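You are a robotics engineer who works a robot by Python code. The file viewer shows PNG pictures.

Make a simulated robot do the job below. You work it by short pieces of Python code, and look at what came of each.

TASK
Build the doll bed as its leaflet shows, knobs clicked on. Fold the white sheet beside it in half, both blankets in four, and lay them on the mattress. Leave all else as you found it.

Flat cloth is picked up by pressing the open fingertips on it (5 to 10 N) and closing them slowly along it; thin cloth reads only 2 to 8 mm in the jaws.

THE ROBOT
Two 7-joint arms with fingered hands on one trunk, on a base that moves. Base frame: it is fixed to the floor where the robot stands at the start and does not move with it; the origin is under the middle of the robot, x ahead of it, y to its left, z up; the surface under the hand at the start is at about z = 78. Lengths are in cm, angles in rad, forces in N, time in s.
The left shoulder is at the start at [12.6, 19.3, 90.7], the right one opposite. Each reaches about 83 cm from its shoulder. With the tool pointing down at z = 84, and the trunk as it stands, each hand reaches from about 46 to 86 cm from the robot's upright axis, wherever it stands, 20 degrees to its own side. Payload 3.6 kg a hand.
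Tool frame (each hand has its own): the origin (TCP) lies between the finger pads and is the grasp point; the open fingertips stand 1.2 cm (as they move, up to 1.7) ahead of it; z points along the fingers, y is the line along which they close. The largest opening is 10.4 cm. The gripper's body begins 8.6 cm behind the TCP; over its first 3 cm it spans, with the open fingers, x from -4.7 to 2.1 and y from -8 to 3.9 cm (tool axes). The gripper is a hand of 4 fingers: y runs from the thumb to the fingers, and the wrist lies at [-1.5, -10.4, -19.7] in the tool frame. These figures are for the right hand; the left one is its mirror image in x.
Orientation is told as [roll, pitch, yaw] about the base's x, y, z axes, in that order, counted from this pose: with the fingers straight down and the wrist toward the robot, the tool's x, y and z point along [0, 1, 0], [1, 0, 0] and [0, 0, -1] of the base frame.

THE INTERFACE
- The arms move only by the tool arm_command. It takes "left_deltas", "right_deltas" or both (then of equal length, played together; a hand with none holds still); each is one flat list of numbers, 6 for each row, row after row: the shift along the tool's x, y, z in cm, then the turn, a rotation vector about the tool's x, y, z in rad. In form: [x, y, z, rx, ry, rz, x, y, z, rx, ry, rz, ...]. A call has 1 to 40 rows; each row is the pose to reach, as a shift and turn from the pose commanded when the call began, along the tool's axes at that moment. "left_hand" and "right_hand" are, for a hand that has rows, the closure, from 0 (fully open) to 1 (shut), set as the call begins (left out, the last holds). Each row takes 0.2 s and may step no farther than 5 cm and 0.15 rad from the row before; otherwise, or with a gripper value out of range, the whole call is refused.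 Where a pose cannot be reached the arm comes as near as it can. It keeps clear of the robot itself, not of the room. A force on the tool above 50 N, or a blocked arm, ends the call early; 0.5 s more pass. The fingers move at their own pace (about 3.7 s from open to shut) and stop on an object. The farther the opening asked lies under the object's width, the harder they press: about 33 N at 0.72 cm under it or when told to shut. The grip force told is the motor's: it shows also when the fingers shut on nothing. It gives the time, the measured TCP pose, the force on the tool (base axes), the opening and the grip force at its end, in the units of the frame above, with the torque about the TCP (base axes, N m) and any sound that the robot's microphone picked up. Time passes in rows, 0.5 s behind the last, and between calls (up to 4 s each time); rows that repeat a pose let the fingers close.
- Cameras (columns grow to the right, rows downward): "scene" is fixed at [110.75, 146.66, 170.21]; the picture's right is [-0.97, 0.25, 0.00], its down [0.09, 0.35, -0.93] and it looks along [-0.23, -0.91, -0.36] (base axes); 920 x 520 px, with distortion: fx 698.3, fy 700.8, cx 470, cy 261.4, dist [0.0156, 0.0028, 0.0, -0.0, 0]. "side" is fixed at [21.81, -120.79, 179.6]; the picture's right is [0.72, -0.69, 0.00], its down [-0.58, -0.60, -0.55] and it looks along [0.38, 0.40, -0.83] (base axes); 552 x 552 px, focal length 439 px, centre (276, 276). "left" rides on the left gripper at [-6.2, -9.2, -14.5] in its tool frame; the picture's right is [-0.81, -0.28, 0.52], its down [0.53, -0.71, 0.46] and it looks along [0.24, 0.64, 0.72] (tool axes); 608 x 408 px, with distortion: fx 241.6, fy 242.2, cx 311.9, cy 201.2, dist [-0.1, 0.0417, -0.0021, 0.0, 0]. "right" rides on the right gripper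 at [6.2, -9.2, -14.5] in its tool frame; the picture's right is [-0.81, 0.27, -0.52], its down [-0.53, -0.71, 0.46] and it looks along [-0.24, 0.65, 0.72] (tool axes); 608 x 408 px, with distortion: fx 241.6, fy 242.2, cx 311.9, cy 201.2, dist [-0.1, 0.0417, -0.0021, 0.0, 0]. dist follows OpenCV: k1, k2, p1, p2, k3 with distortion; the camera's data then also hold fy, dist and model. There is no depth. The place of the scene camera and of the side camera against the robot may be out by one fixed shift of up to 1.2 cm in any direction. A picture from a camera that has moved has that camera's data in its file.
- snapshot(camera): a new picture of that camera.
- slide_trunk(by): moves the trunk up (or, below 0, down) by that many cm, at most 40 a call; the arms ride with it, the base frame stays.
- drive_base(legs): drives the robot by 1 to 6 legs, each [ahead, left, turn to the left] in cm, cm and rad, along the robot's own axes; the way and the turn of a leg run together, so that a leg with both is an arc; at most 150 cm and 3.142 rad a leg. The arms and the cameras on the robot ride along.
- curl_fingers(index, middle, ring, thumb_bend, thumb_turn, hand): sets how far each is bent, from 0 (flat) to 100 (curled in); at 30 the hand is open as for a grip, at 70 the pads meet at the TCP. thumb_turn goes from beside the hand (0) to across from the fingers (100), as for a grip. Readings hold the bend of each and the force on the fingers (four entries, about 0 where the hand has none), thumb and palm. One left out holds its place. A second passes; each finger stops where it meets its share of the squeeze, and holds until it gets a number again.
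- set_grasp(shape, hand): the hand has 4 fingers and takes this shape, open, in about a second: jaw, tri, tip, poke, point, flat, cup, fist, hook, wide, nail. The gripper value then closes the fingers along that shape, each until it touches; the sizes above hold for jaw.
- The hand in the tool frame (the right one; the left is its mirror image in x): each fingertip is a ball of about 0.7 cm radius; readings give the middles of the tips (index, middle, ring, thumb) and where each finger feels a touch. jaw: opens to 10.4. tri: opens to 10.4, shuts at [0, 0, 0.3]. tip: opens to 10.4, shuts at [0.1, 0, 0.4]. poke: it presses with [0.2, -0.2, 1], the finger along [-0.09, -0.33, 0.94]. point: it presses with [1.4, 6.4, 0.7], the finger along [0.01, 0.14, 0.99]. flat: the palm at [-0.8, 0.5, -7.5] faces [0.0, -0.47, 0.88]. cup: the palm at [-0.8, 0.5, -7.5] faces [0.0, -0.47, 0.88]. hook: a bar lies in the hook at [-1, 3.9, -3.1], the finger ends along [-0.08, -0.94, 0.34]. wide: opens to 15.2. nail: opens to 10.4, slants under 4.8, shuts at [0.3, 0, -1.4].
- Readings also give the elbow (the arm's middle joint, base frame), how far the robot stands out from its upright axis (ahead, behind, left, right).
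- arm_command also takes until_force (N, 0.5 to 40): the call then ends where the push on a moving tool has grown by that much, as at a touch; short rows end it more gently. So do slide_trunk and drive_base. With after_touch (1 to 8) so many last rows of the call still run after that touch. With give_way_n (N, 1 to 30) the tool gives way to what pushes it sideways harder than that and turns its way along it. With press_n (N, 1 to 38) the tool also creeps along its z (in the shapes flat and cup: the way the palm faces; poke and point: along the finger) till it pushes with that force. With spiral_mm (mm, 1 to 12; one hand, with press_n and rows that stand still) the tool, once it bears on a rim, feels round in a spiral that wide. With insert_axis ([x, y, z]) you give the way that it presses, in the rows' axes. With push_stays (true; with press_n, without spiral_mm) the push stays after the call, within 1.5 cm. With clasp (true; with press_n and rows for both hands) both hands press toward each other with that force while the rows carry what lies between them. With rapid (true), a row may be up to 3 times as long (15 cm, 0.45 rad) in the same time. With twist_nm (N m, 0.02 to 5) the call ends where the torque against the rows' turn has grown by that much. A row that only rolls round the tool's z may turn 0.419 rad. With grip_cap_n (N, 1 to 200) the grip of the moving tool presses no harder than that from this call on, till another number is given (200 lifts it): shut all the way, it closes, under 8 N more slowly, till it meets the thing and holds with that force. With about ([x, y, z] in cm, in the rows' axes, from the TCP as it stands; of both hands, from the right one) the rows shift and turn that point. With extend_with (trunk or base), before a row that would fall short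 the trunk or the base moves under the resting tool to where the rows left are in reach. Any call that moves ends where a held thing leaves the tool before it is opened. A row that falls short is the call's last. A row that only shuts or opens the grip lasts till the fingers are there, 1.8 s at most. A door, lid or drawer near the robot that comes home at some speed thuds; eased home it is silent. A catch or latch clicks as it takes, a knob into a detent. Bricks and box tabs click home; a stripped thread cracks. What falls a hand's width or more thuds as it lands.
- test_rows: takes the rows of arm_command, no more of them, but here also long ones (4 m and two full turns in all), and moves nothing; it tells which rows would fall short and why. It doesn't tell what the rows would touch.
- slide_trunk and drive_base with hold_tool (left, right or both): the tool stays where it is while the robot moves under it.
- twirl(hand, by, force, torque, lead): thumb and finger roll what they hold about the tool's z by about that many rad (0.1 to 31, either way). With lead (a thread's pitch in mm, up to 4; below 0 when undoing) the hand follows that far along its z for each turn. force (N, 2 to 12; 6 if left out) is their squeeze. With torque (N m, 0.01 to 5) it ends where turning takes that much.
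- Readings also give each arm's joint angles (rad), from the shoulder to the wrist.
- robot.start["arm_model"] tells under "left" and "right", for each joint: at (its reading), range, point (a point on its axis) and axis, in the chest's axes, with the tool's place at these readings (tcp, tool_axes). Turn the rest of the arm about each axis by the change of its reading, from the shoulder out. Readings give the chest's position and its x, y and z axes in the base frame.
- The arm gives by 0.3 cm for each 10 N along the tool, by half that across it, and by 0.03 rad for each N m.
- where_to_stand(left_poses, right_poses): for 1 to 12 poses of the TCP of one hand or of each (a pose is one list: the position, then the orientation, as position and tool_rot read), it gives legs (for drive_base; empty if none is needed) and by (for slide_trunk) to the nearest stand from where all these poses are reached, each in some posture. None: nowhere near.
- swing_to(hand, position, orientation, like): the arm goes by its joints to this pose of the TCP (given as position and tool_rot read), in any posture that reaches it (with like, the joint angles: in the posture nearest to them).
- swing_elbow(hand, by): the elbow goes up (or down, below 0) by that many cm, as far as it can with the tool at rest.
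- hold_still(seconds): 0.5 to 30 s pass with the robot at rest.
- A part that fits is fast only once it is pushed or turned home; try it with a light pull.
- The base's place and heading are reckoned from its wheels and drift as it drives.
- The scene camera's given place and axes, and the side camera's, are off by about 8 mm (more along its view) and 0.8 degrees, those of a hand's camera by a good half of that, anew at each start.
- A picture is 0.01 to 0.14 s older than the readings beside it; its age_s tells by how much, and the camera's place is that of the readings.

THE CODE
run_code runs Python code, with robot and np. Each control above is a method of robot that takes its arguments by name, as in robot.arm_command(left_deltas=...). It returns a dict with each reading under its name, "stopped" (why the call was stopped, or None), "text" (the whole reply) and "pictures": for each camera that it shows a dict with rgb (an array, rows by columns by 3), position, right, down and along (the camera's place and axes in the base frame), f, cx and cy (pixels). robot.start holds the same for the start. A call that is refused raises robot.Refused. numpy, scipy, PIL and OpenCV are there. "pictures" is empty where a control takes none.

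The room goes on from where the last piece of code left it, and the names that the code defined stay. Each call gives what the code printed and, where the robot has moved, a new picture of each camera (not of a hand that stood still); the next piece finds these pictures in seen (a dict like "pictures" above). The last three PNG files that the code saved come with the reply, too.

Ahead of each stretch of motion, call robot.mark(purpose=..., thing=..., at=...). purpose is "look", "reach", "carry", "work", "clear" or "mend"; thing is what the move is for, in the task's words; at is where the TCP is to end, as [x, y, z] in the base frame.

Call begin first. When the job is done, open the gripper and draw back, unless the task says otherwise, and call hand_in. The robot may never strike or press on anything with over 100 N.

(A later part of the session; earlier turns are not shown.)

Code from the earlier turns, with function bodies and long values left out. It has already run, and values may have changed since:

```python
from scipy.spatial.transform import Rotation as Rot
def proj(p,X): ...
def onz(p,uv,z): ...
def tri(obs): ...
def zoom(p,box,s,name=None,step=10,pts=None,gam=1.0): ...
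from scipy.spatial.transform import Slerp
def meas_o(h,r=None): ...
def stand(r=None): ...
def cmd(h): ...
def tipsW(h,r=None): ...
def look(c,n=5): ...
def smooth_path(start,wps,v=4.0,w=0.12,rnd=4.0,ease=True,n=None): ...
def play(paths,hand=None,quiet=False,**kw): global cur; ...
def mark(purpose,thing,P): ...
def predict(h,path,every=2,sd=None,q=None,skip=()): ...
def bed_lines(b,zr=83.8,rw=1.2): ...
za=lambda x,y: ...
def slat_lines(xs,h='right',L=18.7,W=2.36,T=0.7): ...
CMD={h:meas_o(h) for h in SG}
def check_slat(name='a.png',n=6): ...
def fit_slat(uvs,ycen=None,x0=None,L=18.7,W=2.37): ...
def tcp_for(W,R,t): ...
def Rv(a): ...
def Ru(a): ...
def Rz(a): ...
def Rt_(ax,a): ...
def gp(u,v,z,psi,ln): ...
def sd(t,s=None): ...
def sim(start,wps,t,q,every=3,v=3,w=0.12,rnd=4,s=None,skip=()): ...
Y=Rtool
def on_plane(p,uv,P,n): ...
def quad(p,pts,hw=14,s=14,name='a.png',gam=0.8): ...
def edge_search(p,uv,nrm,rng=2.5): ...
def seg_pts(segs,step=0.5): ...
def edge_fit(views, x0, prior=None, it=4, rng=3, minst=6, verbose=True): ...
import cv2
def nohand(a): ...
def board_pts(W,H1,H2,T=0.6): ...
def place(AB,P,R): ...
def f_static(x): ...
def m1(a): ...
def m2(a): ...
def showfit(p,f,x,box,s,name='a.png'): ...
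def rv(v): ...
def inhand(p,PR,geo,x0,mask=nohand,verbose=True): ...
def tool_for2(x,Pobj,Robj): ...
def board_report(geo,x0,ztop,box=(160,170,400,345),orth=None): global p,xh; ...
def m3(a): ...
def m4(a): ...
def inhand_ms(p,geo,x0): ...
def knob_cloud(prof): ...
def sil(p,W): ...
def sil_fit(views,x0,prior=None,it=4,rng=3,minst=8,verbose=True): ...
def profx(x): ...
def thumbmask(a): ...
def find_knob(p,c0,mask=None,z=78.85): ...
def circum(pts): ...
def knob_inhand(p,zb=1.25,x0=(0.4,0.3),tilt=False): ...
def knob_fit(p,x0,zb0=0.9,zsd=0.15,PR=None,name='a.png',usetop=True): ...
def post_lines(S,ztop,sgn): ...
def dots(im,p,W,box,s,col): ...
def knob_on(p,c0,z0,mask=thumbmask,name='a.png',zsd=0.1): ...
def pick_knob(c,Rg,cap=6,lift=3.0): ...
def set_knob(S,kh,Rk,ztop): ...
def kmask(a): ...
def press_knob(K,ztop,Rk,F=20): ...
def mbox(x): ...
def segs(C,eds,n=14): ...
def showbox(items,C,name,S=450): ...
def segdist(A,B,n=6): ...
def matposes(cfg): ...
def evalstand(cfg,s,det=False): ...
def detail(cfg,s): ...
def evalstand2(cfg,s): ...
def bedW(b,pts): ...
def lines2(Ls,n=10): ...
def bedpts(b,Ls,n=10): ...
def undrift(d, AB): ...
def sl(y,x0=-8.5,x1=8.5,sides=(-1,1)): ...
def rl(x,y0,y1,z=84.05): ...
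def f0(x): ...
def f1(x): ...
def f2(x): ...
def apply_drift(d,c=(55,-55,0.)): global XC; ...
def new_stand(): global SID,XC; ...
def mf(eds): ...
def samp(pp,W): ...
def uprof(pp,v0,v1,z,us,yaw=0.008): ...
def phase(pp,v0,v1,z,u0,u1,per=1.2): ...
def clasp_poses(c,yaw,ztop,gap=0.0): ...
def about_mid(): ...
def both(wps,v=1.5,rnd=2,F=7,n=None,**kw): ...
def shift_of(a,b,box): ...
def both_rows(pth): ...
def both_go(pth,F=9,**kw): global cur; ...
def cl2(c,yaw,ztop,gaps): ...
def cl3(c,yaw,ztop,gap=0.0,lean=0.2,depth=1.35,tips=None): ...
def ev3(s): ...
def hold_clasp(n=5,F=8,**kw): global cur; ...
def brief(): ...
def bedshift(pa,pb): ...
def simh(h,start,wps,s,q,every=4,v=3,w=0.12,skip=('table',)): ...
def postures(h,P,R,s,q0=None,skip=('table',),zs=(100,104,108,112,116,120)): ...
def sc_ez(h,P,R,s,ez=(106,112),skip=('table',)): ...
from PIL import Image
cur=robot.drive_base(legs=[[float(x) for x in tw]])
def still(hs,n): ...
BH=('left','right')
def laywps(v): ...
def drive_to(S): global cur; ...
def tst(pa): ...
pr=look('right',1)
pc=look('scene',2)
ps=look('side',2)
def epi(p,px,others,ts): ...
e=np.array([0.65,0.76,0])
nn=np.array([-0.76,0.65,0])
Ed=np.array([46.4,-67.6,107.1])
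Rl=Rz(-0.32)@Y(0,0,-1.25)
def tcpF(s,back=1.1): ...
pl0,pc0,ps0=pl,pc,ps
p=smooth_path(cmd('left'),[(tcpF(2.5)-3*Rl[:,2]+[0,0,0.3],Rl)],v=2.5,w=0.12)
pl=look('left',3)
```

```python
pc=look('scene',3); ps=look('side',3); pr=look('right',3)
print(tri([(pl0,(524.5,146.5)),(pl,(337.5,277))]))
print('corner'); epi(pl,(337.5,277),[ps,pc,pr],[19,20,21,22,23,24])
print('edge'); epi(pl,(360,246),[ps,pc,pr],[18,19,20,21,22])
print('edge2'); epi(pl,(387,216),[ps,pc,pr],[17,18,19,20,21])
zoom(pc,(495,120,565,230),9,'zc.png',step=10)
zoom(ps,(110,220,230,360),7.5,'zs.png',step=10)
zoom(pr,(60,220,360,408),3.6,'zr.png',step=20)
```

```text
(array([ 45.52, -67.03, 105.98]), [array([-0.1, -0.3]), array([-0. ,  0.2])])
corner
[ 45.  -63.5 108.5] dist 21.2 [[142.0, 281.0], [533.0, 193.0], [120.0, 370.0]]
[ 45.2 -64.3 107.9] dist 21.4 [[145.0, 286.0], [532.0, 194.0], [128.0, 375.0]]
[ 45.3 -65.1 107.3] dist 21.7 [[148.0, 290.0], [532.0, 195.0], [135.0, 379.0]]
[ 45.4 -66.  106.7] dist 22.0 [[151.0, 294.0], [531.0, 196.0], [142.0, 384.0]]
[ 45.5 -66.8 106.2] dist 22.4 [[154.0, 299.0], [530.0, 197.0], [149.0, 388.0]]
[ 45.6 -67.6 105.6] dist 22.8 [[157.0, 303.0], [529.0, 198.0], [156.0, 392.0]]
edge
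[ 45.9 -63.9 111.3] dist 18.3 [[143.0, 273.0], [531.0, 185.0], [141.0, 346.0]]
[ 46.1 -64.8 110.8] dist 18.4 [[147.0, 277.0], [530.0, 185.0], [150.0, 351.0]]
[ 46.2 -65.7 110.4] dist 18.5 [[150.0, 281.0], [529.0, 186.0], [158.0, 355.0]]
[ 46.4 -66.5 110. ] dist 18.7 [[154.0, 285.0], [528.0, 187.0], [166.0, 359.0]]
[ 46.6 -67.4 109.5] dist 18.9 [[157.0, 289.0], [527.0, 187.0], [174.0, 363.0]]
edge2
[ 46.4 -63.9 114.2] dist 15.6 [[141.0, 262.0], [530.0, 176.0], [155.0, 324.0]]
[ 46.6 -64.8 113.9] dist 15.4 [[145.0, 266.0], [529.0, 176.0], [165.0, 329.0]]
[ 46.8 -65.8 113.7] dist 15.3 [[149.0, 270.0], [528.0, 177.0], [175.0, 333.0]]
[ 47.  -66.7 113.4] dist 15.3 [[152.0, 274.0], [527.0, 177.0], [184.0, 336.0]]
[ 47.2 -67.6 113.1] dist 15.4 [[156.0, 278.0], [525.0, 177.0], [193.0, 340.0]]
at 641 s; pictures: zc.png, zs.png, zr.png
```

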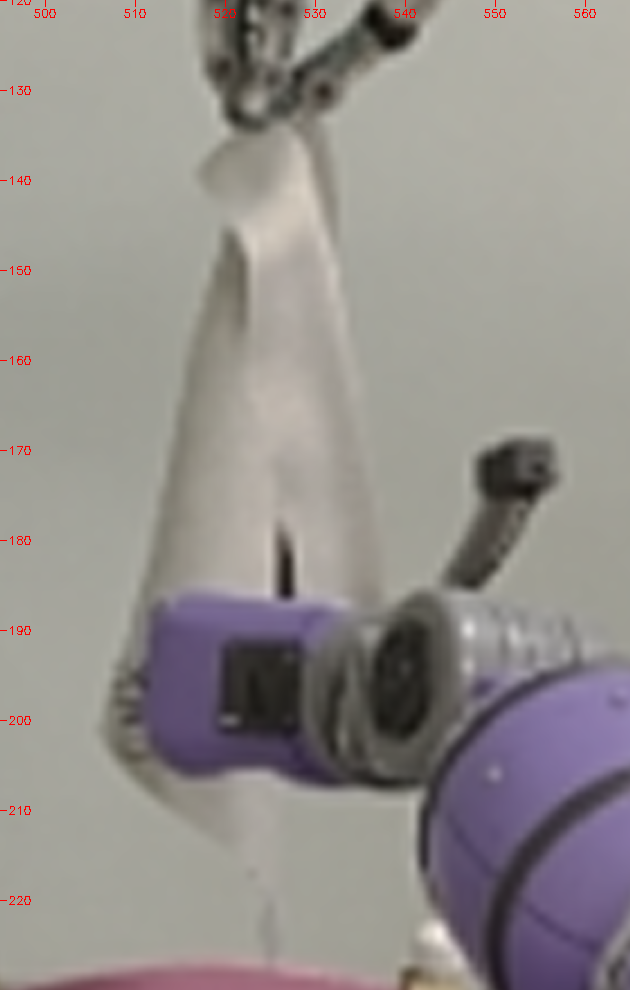

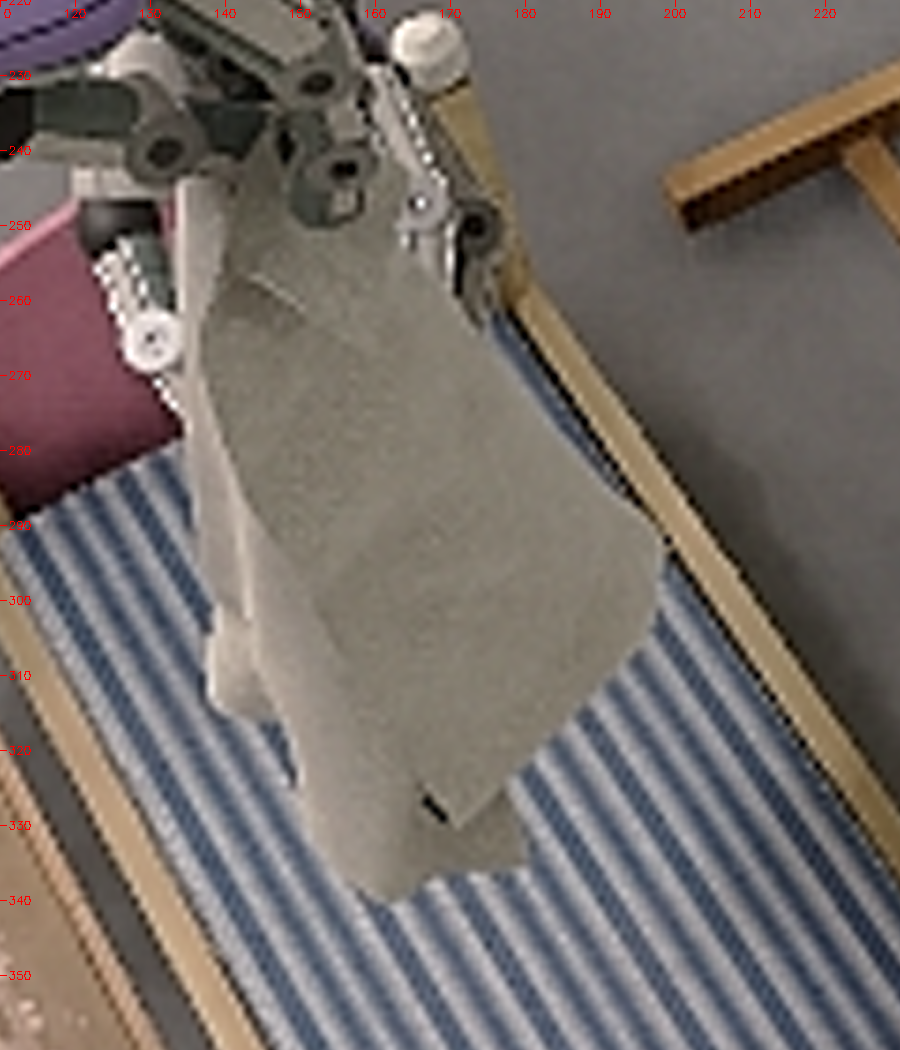

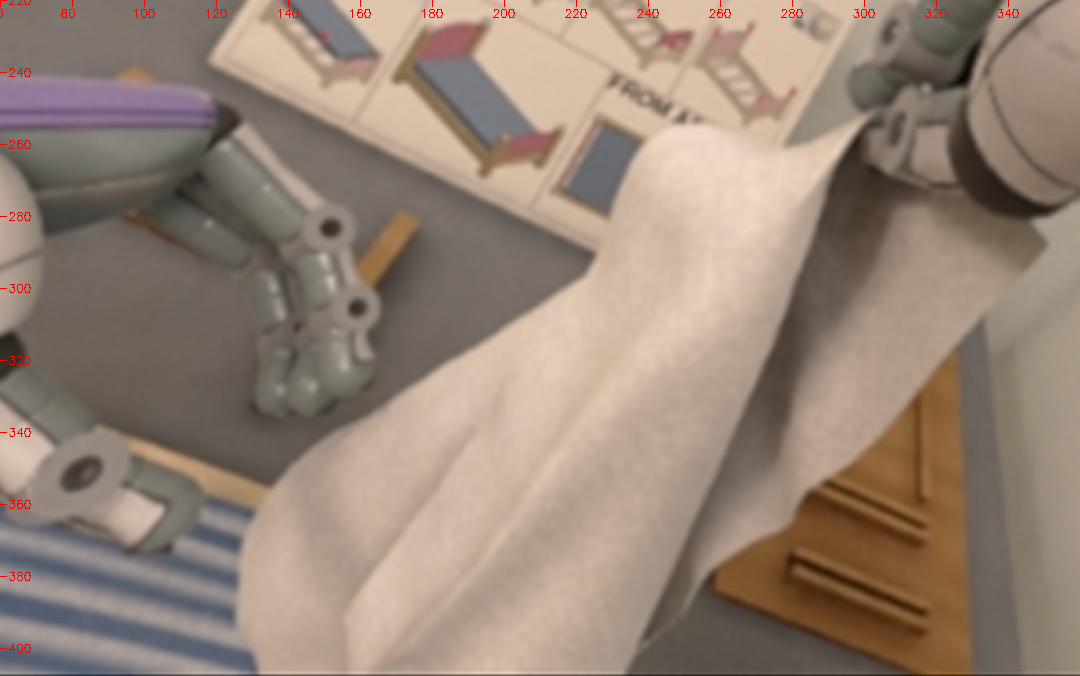

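```python
for px,z in [((350,283),105.6),((362,294),105.6),((375,303),105.8),((385,285),106)]: print(px,onz(pl,[px],z))
Ed=np.array([46.15,-67.5,107.7])
p=smooth_path(cmd('left'),[(tcpF(2.0,1.2),Rl),(tcpF(-0.6,1.2),Rl)],v=0.9,rnd=1)
r=play({'left':p})
pl=look('left',1); pr=look('right',1)
zoom(pl,(240,140,480,340),4.5,'zl.png',step=20,gam=0.75)
zoom(pr,(60,260,300,408),4.5,'zr.png',step=20); print(tipsW('left'))
```

```text
(350, 283) [[ 44.61 -68.9  105.6 ]]
(362, 294) [[ 43.16 -69.7  105.6 ]]
(375, 303) [[ 41.79 -70.55 105.8 ]]
(385, 285) [[ 42.69 -74.16 106.  ]]
t 643.0 stopped: None | trunk 23.9
 left P [ 44.54 -67.68 107.89] rpy [-1.251  0.002 -0.318] F [ 0.3   0.05 -0.4 ] Tq [-0.07 -0.   -0.03] w 3.36 g 0.1 ff [0.1, 0.1, 0.1, 0.1, 0.0, 0.1]
   q [ 1.64  0.59 -1.09  1.91  0.83 -0.63  1.82] elb [ 35.56 -18.88 104.5 ] camfore [-8.8  3.6]
  > left joints allow a turn about the tool's z of: [6.283, -2.618]
  > stops so far: 1
[[ 46.67 -69.02 108.26]
 [ 46.77 -68.37 106.57]
 [ 47.06 -67.66 105.25]
 [ 42.05 -67.21 107.84]]
at 644 s; pictures: scene, left, side, zl.png, zr.png
```

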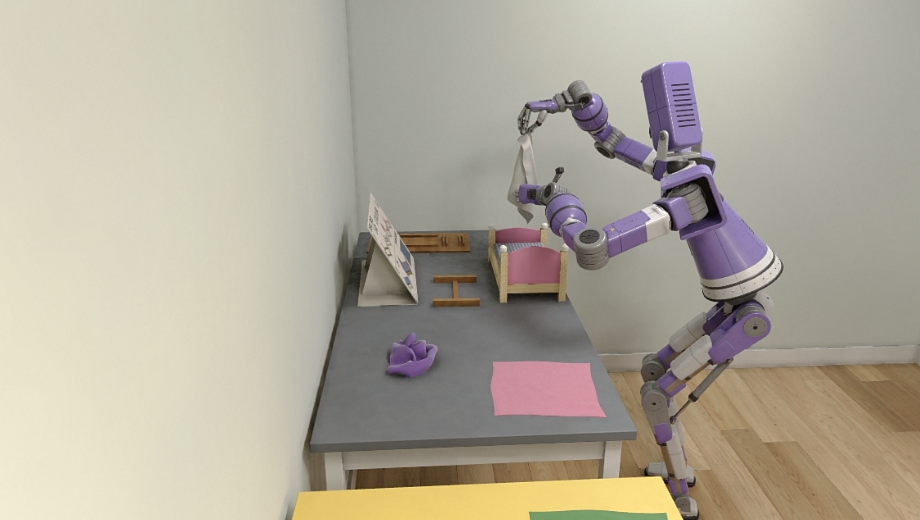

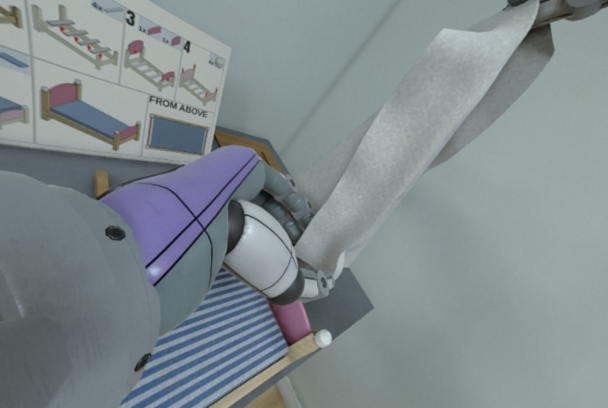

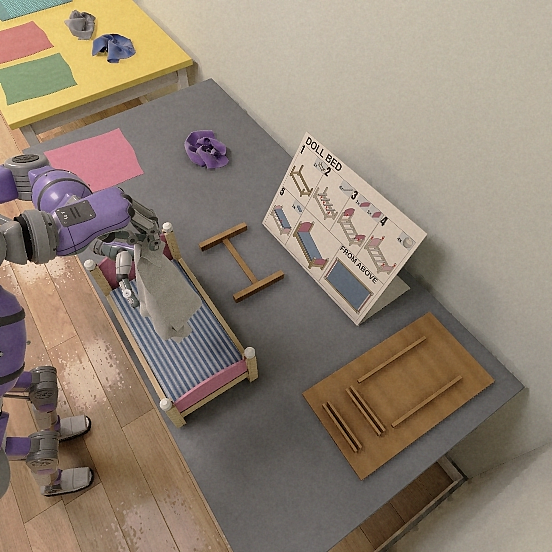

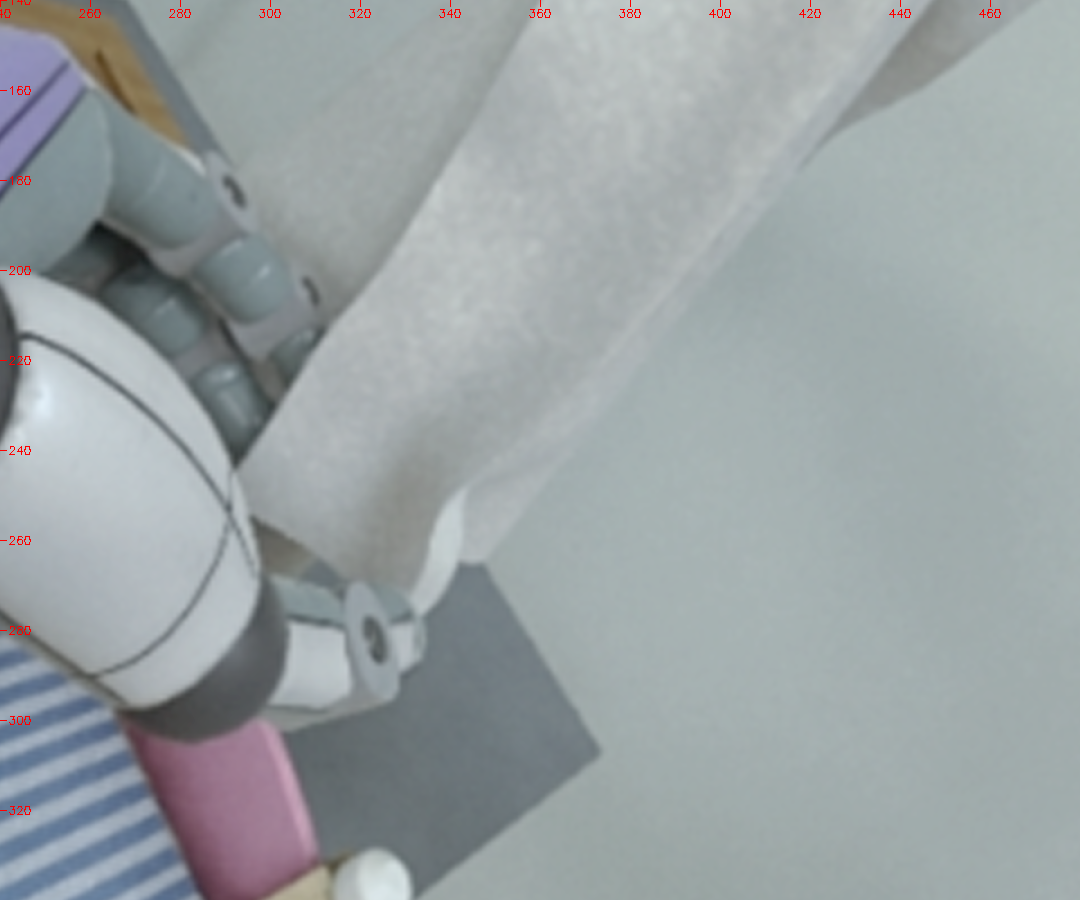

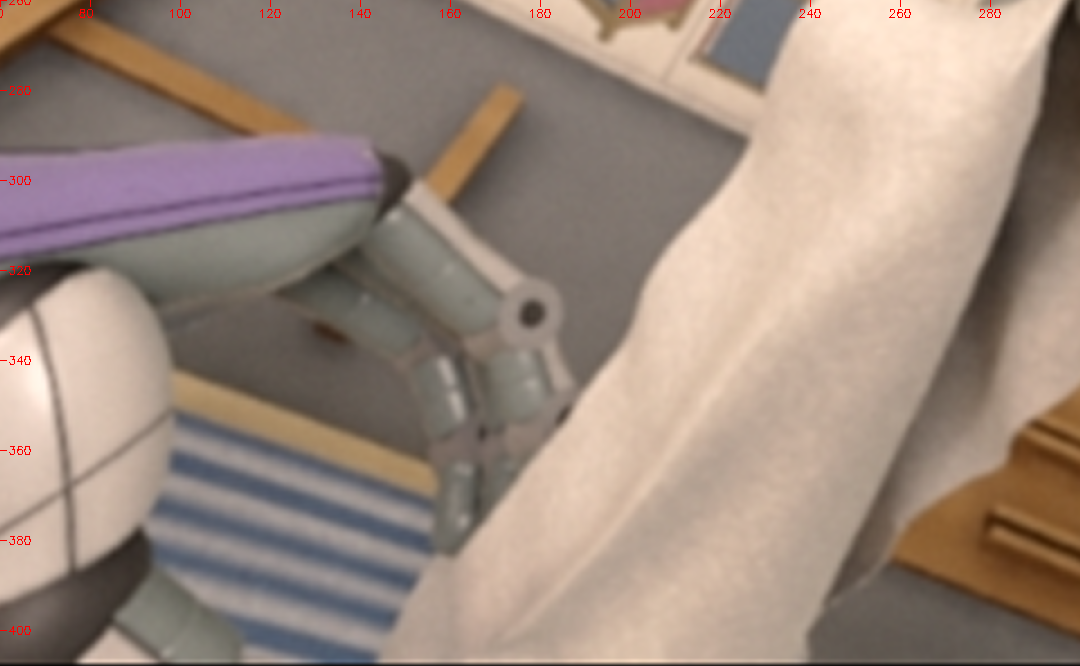

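```python
P,R=cmd('left')
p=[(P+0.3*min(k,2)*R[:,2],R) for k in range(1,9)]
r=play({'left':p},{'left':1.0},grip_cap_n=10)
pl=look('left',1); pr=look('right',1)
zoom(pl,(240,140,480,340),4.5,'zl.png',step=20,gam=0.75)
zoom(pr,(60,260,300,408),4.5,'zr.png',step=20); print(cur['left_fingertips'])
```

```text
t 645.7 stopped: None | trunk 23.9
 left P [ 44.44 -68.21 107.69] rpy [-1.251  0.002 -0.318] F [ 0.18  0.13 -0.7 ] Tq [-0.12 -0.01 -0.02] w 0.00 g 9.6 ff [0.0, 0.0, 0.0, 0.0, 0.0, 0.0]
   q [ 1.64  0.57 -1.09  1.9   0.81 -0.64  1.83] elb [ 35.64 -19.37 104.3 ] camfore [-8.8  3.5]
  > left_mean force: [0.1, 0.06, -0.7]
  > right_mean force: [0.46, 0.03, 0.48]
  > left joints allow a turn about the tool's z of: [6.283, -2.618]
  > stops so far: 1
[[-0.68, 0.29, 0.38], [1.07, 0.0, 0.46], [2.83, 0.0, -0.06], [0.06, -0.87, 0.41]]
at 647 s; pictures: scene, left, side, zl.png, zr.png
```

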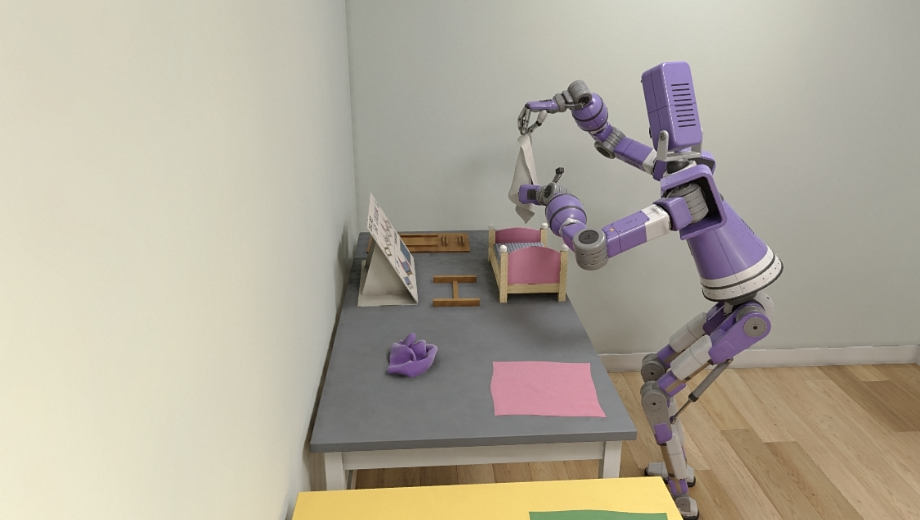

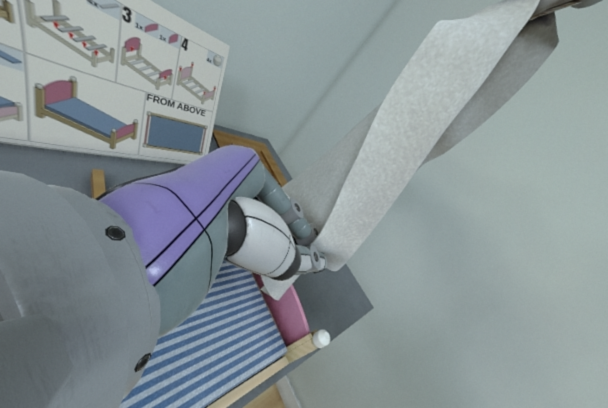

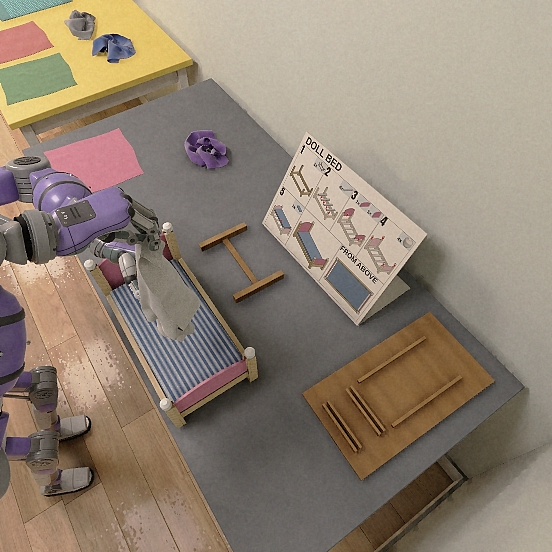

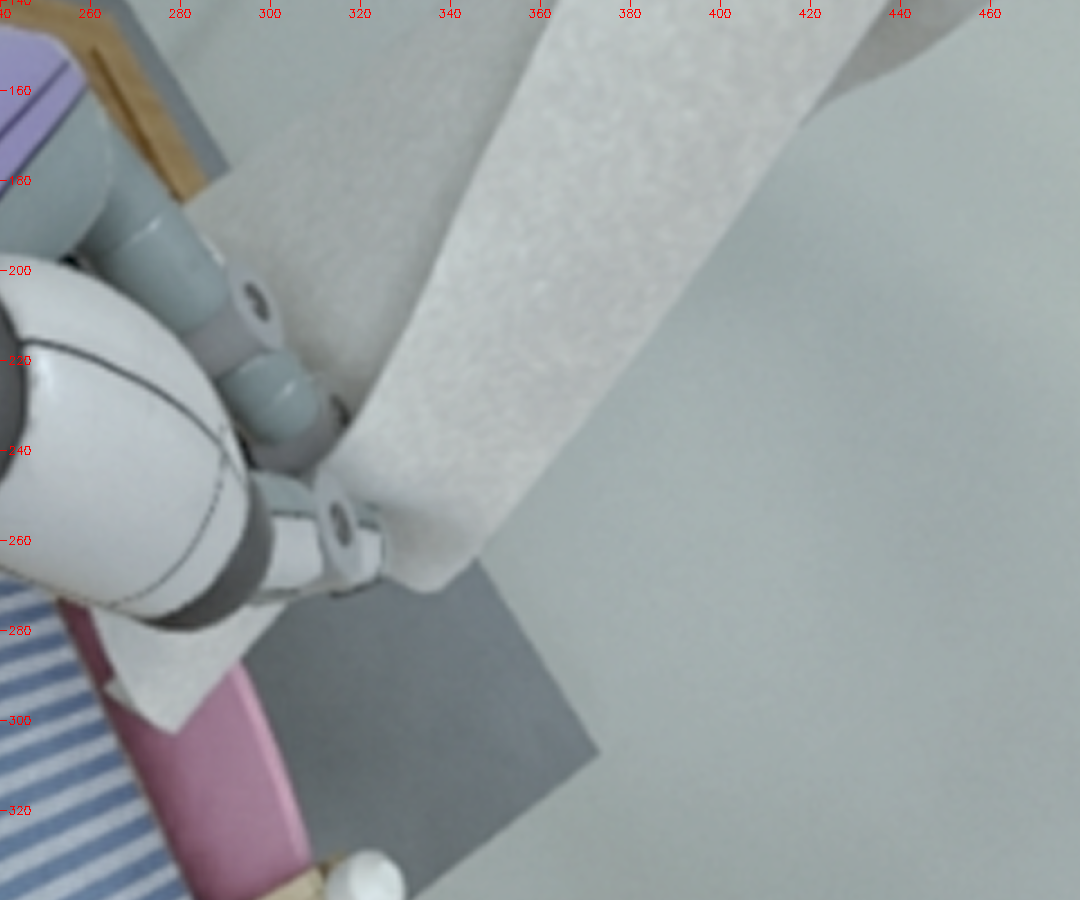

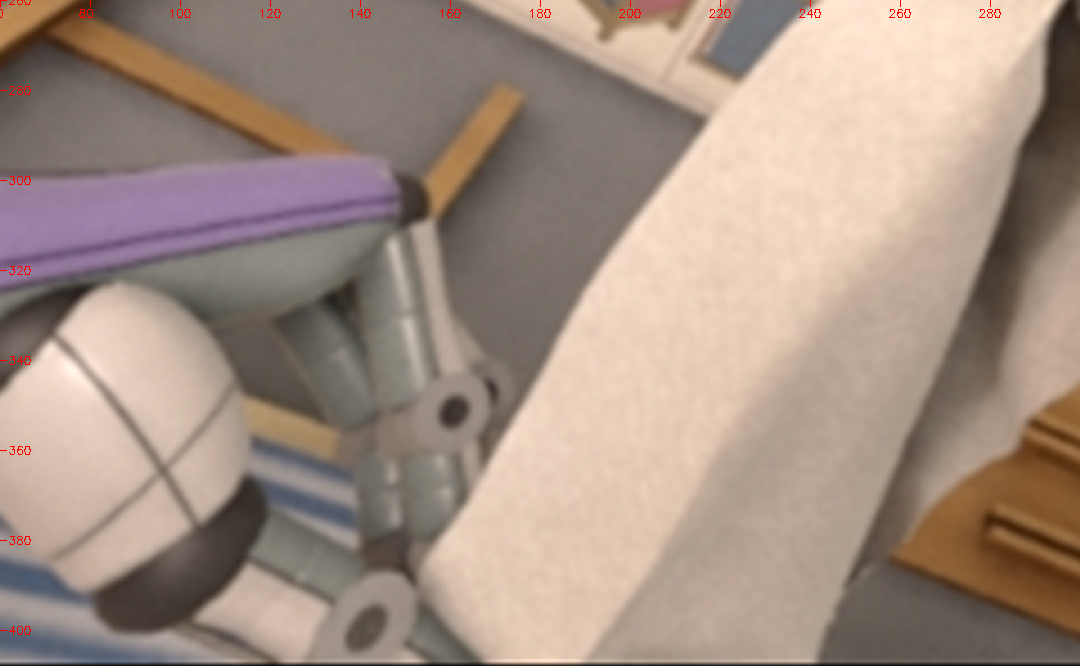

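```python
def pair_path(L1,R1,RL1,RR1,n,start=None,dmin=0.0):
    (L0,RL0),(R0,RR0)=start or (cmd('left'),cmd('right'))
    m0,m1=(L0+R0)/2,(np.array(L1)+R1)/2; d0,d1=L0-R0,np.array(L1,float)-R1
    f=np.arange(1,n+1)/n; a=0.18; vm=1/(1-a); f=np.where(f<a,vm*f*f/(2*a),np.where(f>1-a,1-vm*(1-f)**2/(2*a),vm*(f-a/2)))
    u0,u1=d0/np.linalg.norm(d0),d1/np.linalg.norm(d1); om=np.arccos(np.clip(u0@u1,-1,1))
    sl=Slerp([0,1],Rot.from_matrix([RL0,RL1])); sr=Slerp([0,1],Rot.from_matrix([RR0,RR1]))
    out={'left':[],'right':[]}
    for t in np.clip(f,0,1):
        u=(np.sin((1-t)*om)*u0+np.sin(t*om)*u1)/np.sin(om) if om>1e-3 else u0
        l=np.linalg.norm(d0)*(1-t)+np.linalg.norm(d1)*t-dmin*np.sin(np.pi*t); m=m0*(1-t)+m1*t
        out['left'].append((m+u*l/2,sl([t]).as_matrix()[0])); out['right'].append((m-u*l/2,sr([t]).as_matrix()[0]))
    return out
pa=pair_path([43,-51.5,117],np.array([43,-72.7,117.]),Y(0,0.3),Y(0,0.3),18,dmin=1.0)
for h in BH: predict(h,pa[h],every=4)
if tst(pa):
    mark('mend','white sheet',(43,-62.1,117))
    r=play(pa)
    for i in range(3): _=robot.snapshot(camera='left')
    pl=look('left',1); pr=look('right',1); pc=look('scene',2); ps=look('side',2)
    zoom(pc,(480,110,590,290),6,'zc.png',step=10)
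    zoom(ps,(60,200,230,400),5,'zs.png',step=20)
```

```text
0 [ 44.35 -67.95 107.66] [ 1.62  0.56 -1.11  1.87  0.83 -0.63  1.81] elb [ 35.18 -19.19 104.76] room 7.8 self 10.4 dq 0.02 cam [-8.8  3.5]
4 [ 43.87 -63.32 108.69] [ 1.79  0.65 -1.15  2.04  0.84 -0.98  1.85] elb [ 35.9  -16.92 109.48] room 13.5 self 11.1 dq 0.10 cam [-9.5  0.4]
8 [ 43.44 -58.28 110.91] [ 2.06  0.66 -1.23  2.12  0.95 -1.37  1.83] elb [ 36.41 -16.95 116.32] room 19.3 self 9.8 dq 0.10 cam [-8.9  3.3]
12 [ 43.15 -54.11 113.93] [ 2.25  0.56 -1.27  2.1   1.04 -1.75  1.74] elb [ 36.37 -19.8  121.66] room 23.7 self 5.1 dq 0.09 cam [-7.   6.4]
16 [ 43.01 -51.6  116.85] [ 2.42  0.45 -1.36  2.02  1.09 -1.97  1.66] elb [ 35.33 -22.73 126.4 ] room 26.9 self 2.8 dq 0.03 cam [-5.4  7.8]
17 [ 43.  -51.5 117. ] [ 2.42  0.45 -1.35  2.02  1.08 -1.99  1.65] elb [ 35.36 -22.97 126.37] room 27.1 self 2.7 dq 0.02 cam [-5.2  7.9]
0 [ 48.05 -70.96 128.02] [ 2.22  0.69 -0.95  1.69  1.08 -1.38  0.62] elb [ 13.2  -86.68 121.22] room 31.2 self 11.0 dq 0.03 cam [-3.7  8.7]
4 [ 47.12 -72.34 126.62] [ 2.23  0.74 -0.98  1.71  1.14 -1.38  0.61] elb [ 11.9  -87.63 121.1 ] room 32.1 self 11.9 dq 0.02 cam [-3.6  8.8]
8 [ 45.8  -73.35 123.94] [ 2.2   0.8  -0.99  1.76  1.18 -1.38  0.61] elb [ 10.54 -88.69 120.11] room 32.5 self 12.5 dq 0.02 cam [-3.6  8.8]
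12 [ 44.33 -73.49 120.46] [ 2.12  0.85 -0.97  1.84  1.18 -1.4   0.63] elb [  9.58 -89.51 118.35] room 32.0 self 13.0 dq 0.02 cam [-3.7  8.7]
16 [ 43.06 -72.76 117.17] [ 2.03  0.86 -0.93  1.93  1.16 -1.44  0.67] elb [  9.26 -89.84 116.37] room 30.4 self 13.3 dq 0.02 cam [-3.8  8.7]
17 [ 43.  -72.7 117. ] [ 2.02  0.86 -0.93  1.94  1.15 -1.44  0.67] elb [  9.26 -89.85 116.26] room 30.3 self 13.3 dq 0.01 cam [-3.8  8.7]
t 650.7 stopped: None | trunk 24.0
 left P [ 43.03 -51.51 117.  ] rpy [-0.003 -0.295  0.002] F [-0.06 -0.21 -0.6 ] Tq [-0.04 -0.06 -0.01] w 0.00 g 10.3 ff [0.0, 0.0, 0.0, 0.0, 0.0, 0.0]
   q [ 2.6   0.47 -1.49  2.04  1.19 -1.88  1.72] elb [ 34.38 -22.12 129.5 ] camfore [-6.1  7.2]
 right P [ 43.02 -72.72 116.95] rpy [ 0.003 -0.3   -0.002] F [0.1  0.02 0.7 ] Tq [0.06 0.08 0.04] w 0.00 g 10.0 ff [0.0, 0.0, 0.1, 0.0, 0.1, 0.0]
   q [ 2.08  0.87 -0.95  1.96  1.16 -1.44  0.7 ] elb [  9.33 -90.41 116.6 ] camfore [-4.   8.6]
  > left joints allow a turn about the tool's z of: [4.189, -1.745]
  > right joints allow a turn about the tool's z of: [2.793, -2.967]
  > stops so far: 1
at 651 s; pictures: scene, right, left, side, zc.png, zs.png
```

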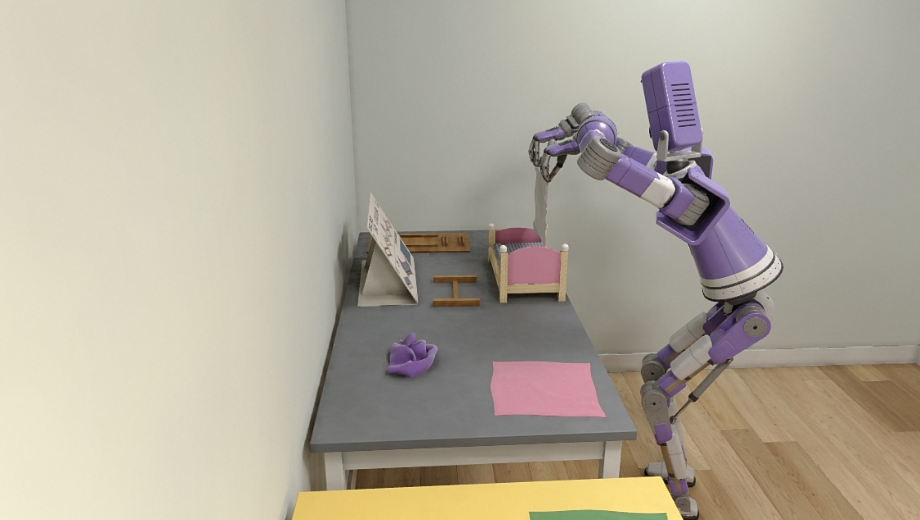

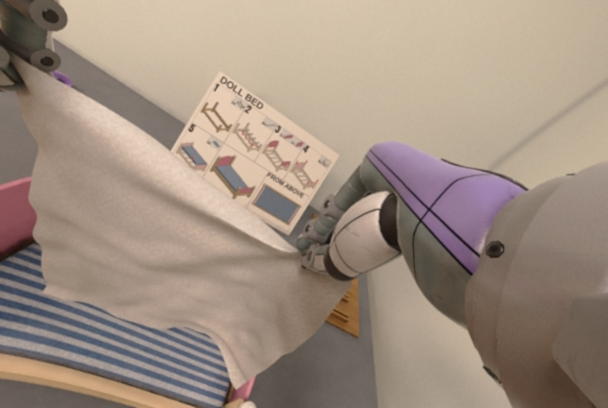

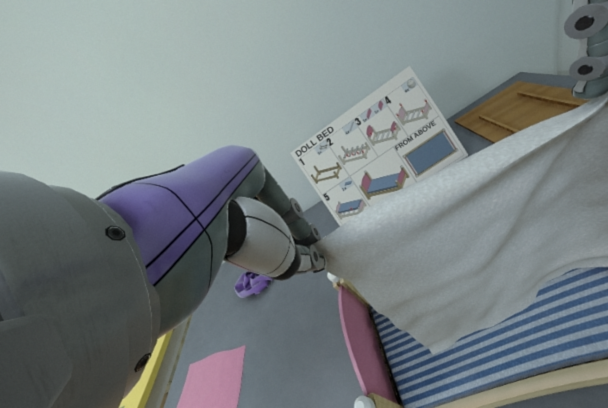

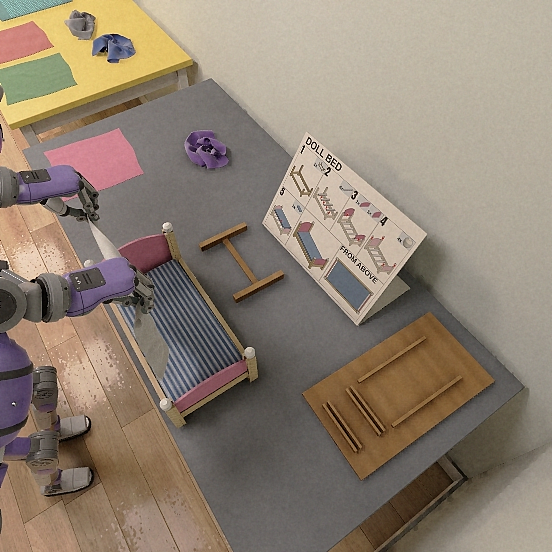

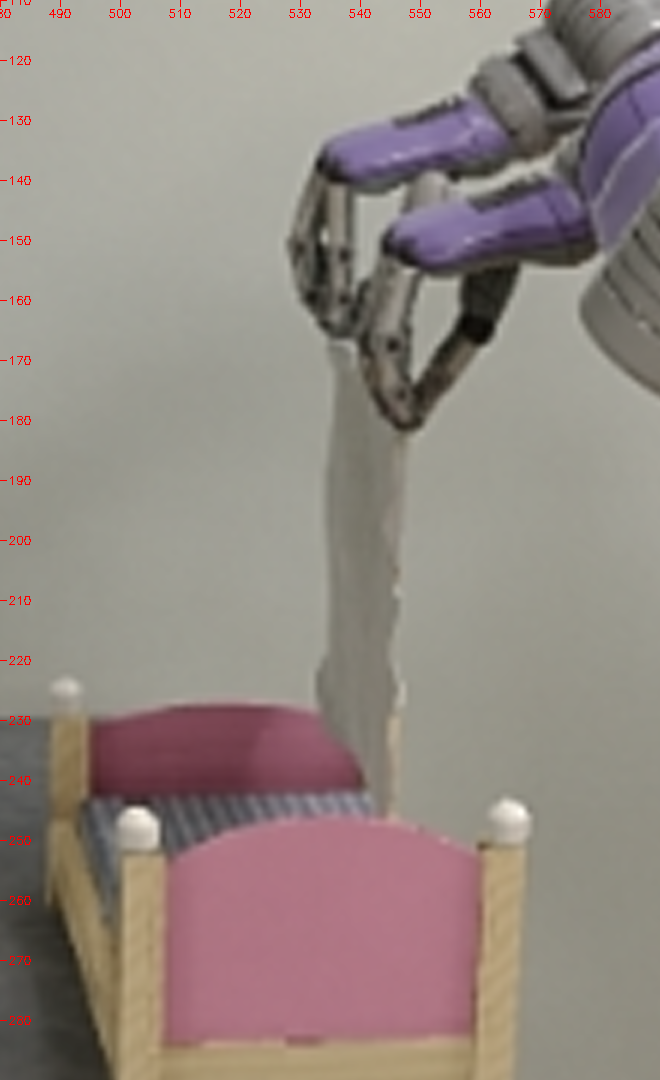

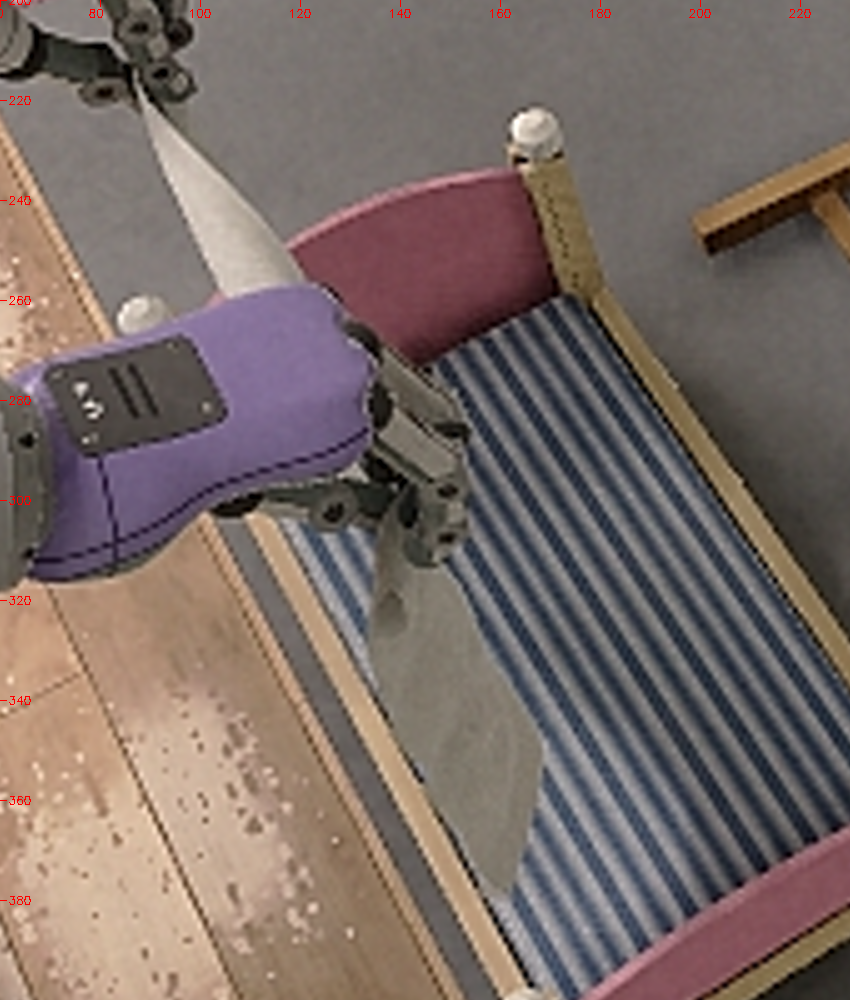

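```python
pl=look('left',3); pr=look('right',3)
def orthou(p,v0,v1,z0,z1,u,s=16):
    vs=v1-(np.arange(int((v1-v0)*s))+.5)/s; zs=z1-(np.arange(int((z1-z0)*s))+.5)/s
    V,Z=np.meshgrid(vs,zs); uv=proj(p,np.c_[np.full(V.size,u),V.ravel(),Z.ravel()]).astype(np.float32)
    im=cv2.remap(p['rgb'],uv[:,0].reshape(V.shape),uv[:,1].reshape(V.shape),cv2.INTER_CUBIC).copy()
    for z in np.arange(np.ceil(z0/5)*5,z1,5):
        for v in np.arange(np.ceil(v0/5)*5,v1,5): cv2.drawMarker(im,(int((v1-v)*s),int((z1-z)*s)),(255,255,0),cv2.MARKER_CROSS,5,1)
        cv2.putText(im,'%g'%z,(0,int((z1-z)*s)+4),0,.4,(255,0,0),1)
    for v in np.arange(np.ceil(v0/5)*5,v1,5): cv2.putText(im,'%g'%v,(int((v1-v)*s)-12,10),0,.4,(255,0,0),1)
    return im
Image.fromarray(np.hstack([orthou(pl,-82,-45,84,121,43),orthou(pr,-82,-45,84,121,43)])).save('ou.png')
zoom(pl,(290,60,608,400),3,'zl.png',step=20,gam=0.75)
zoom(pr,(0,40,380,408),2.8,'zr.png',step=20)
```

```text
at 651 s; pictures: ou.png, zl.png, zr.png
```

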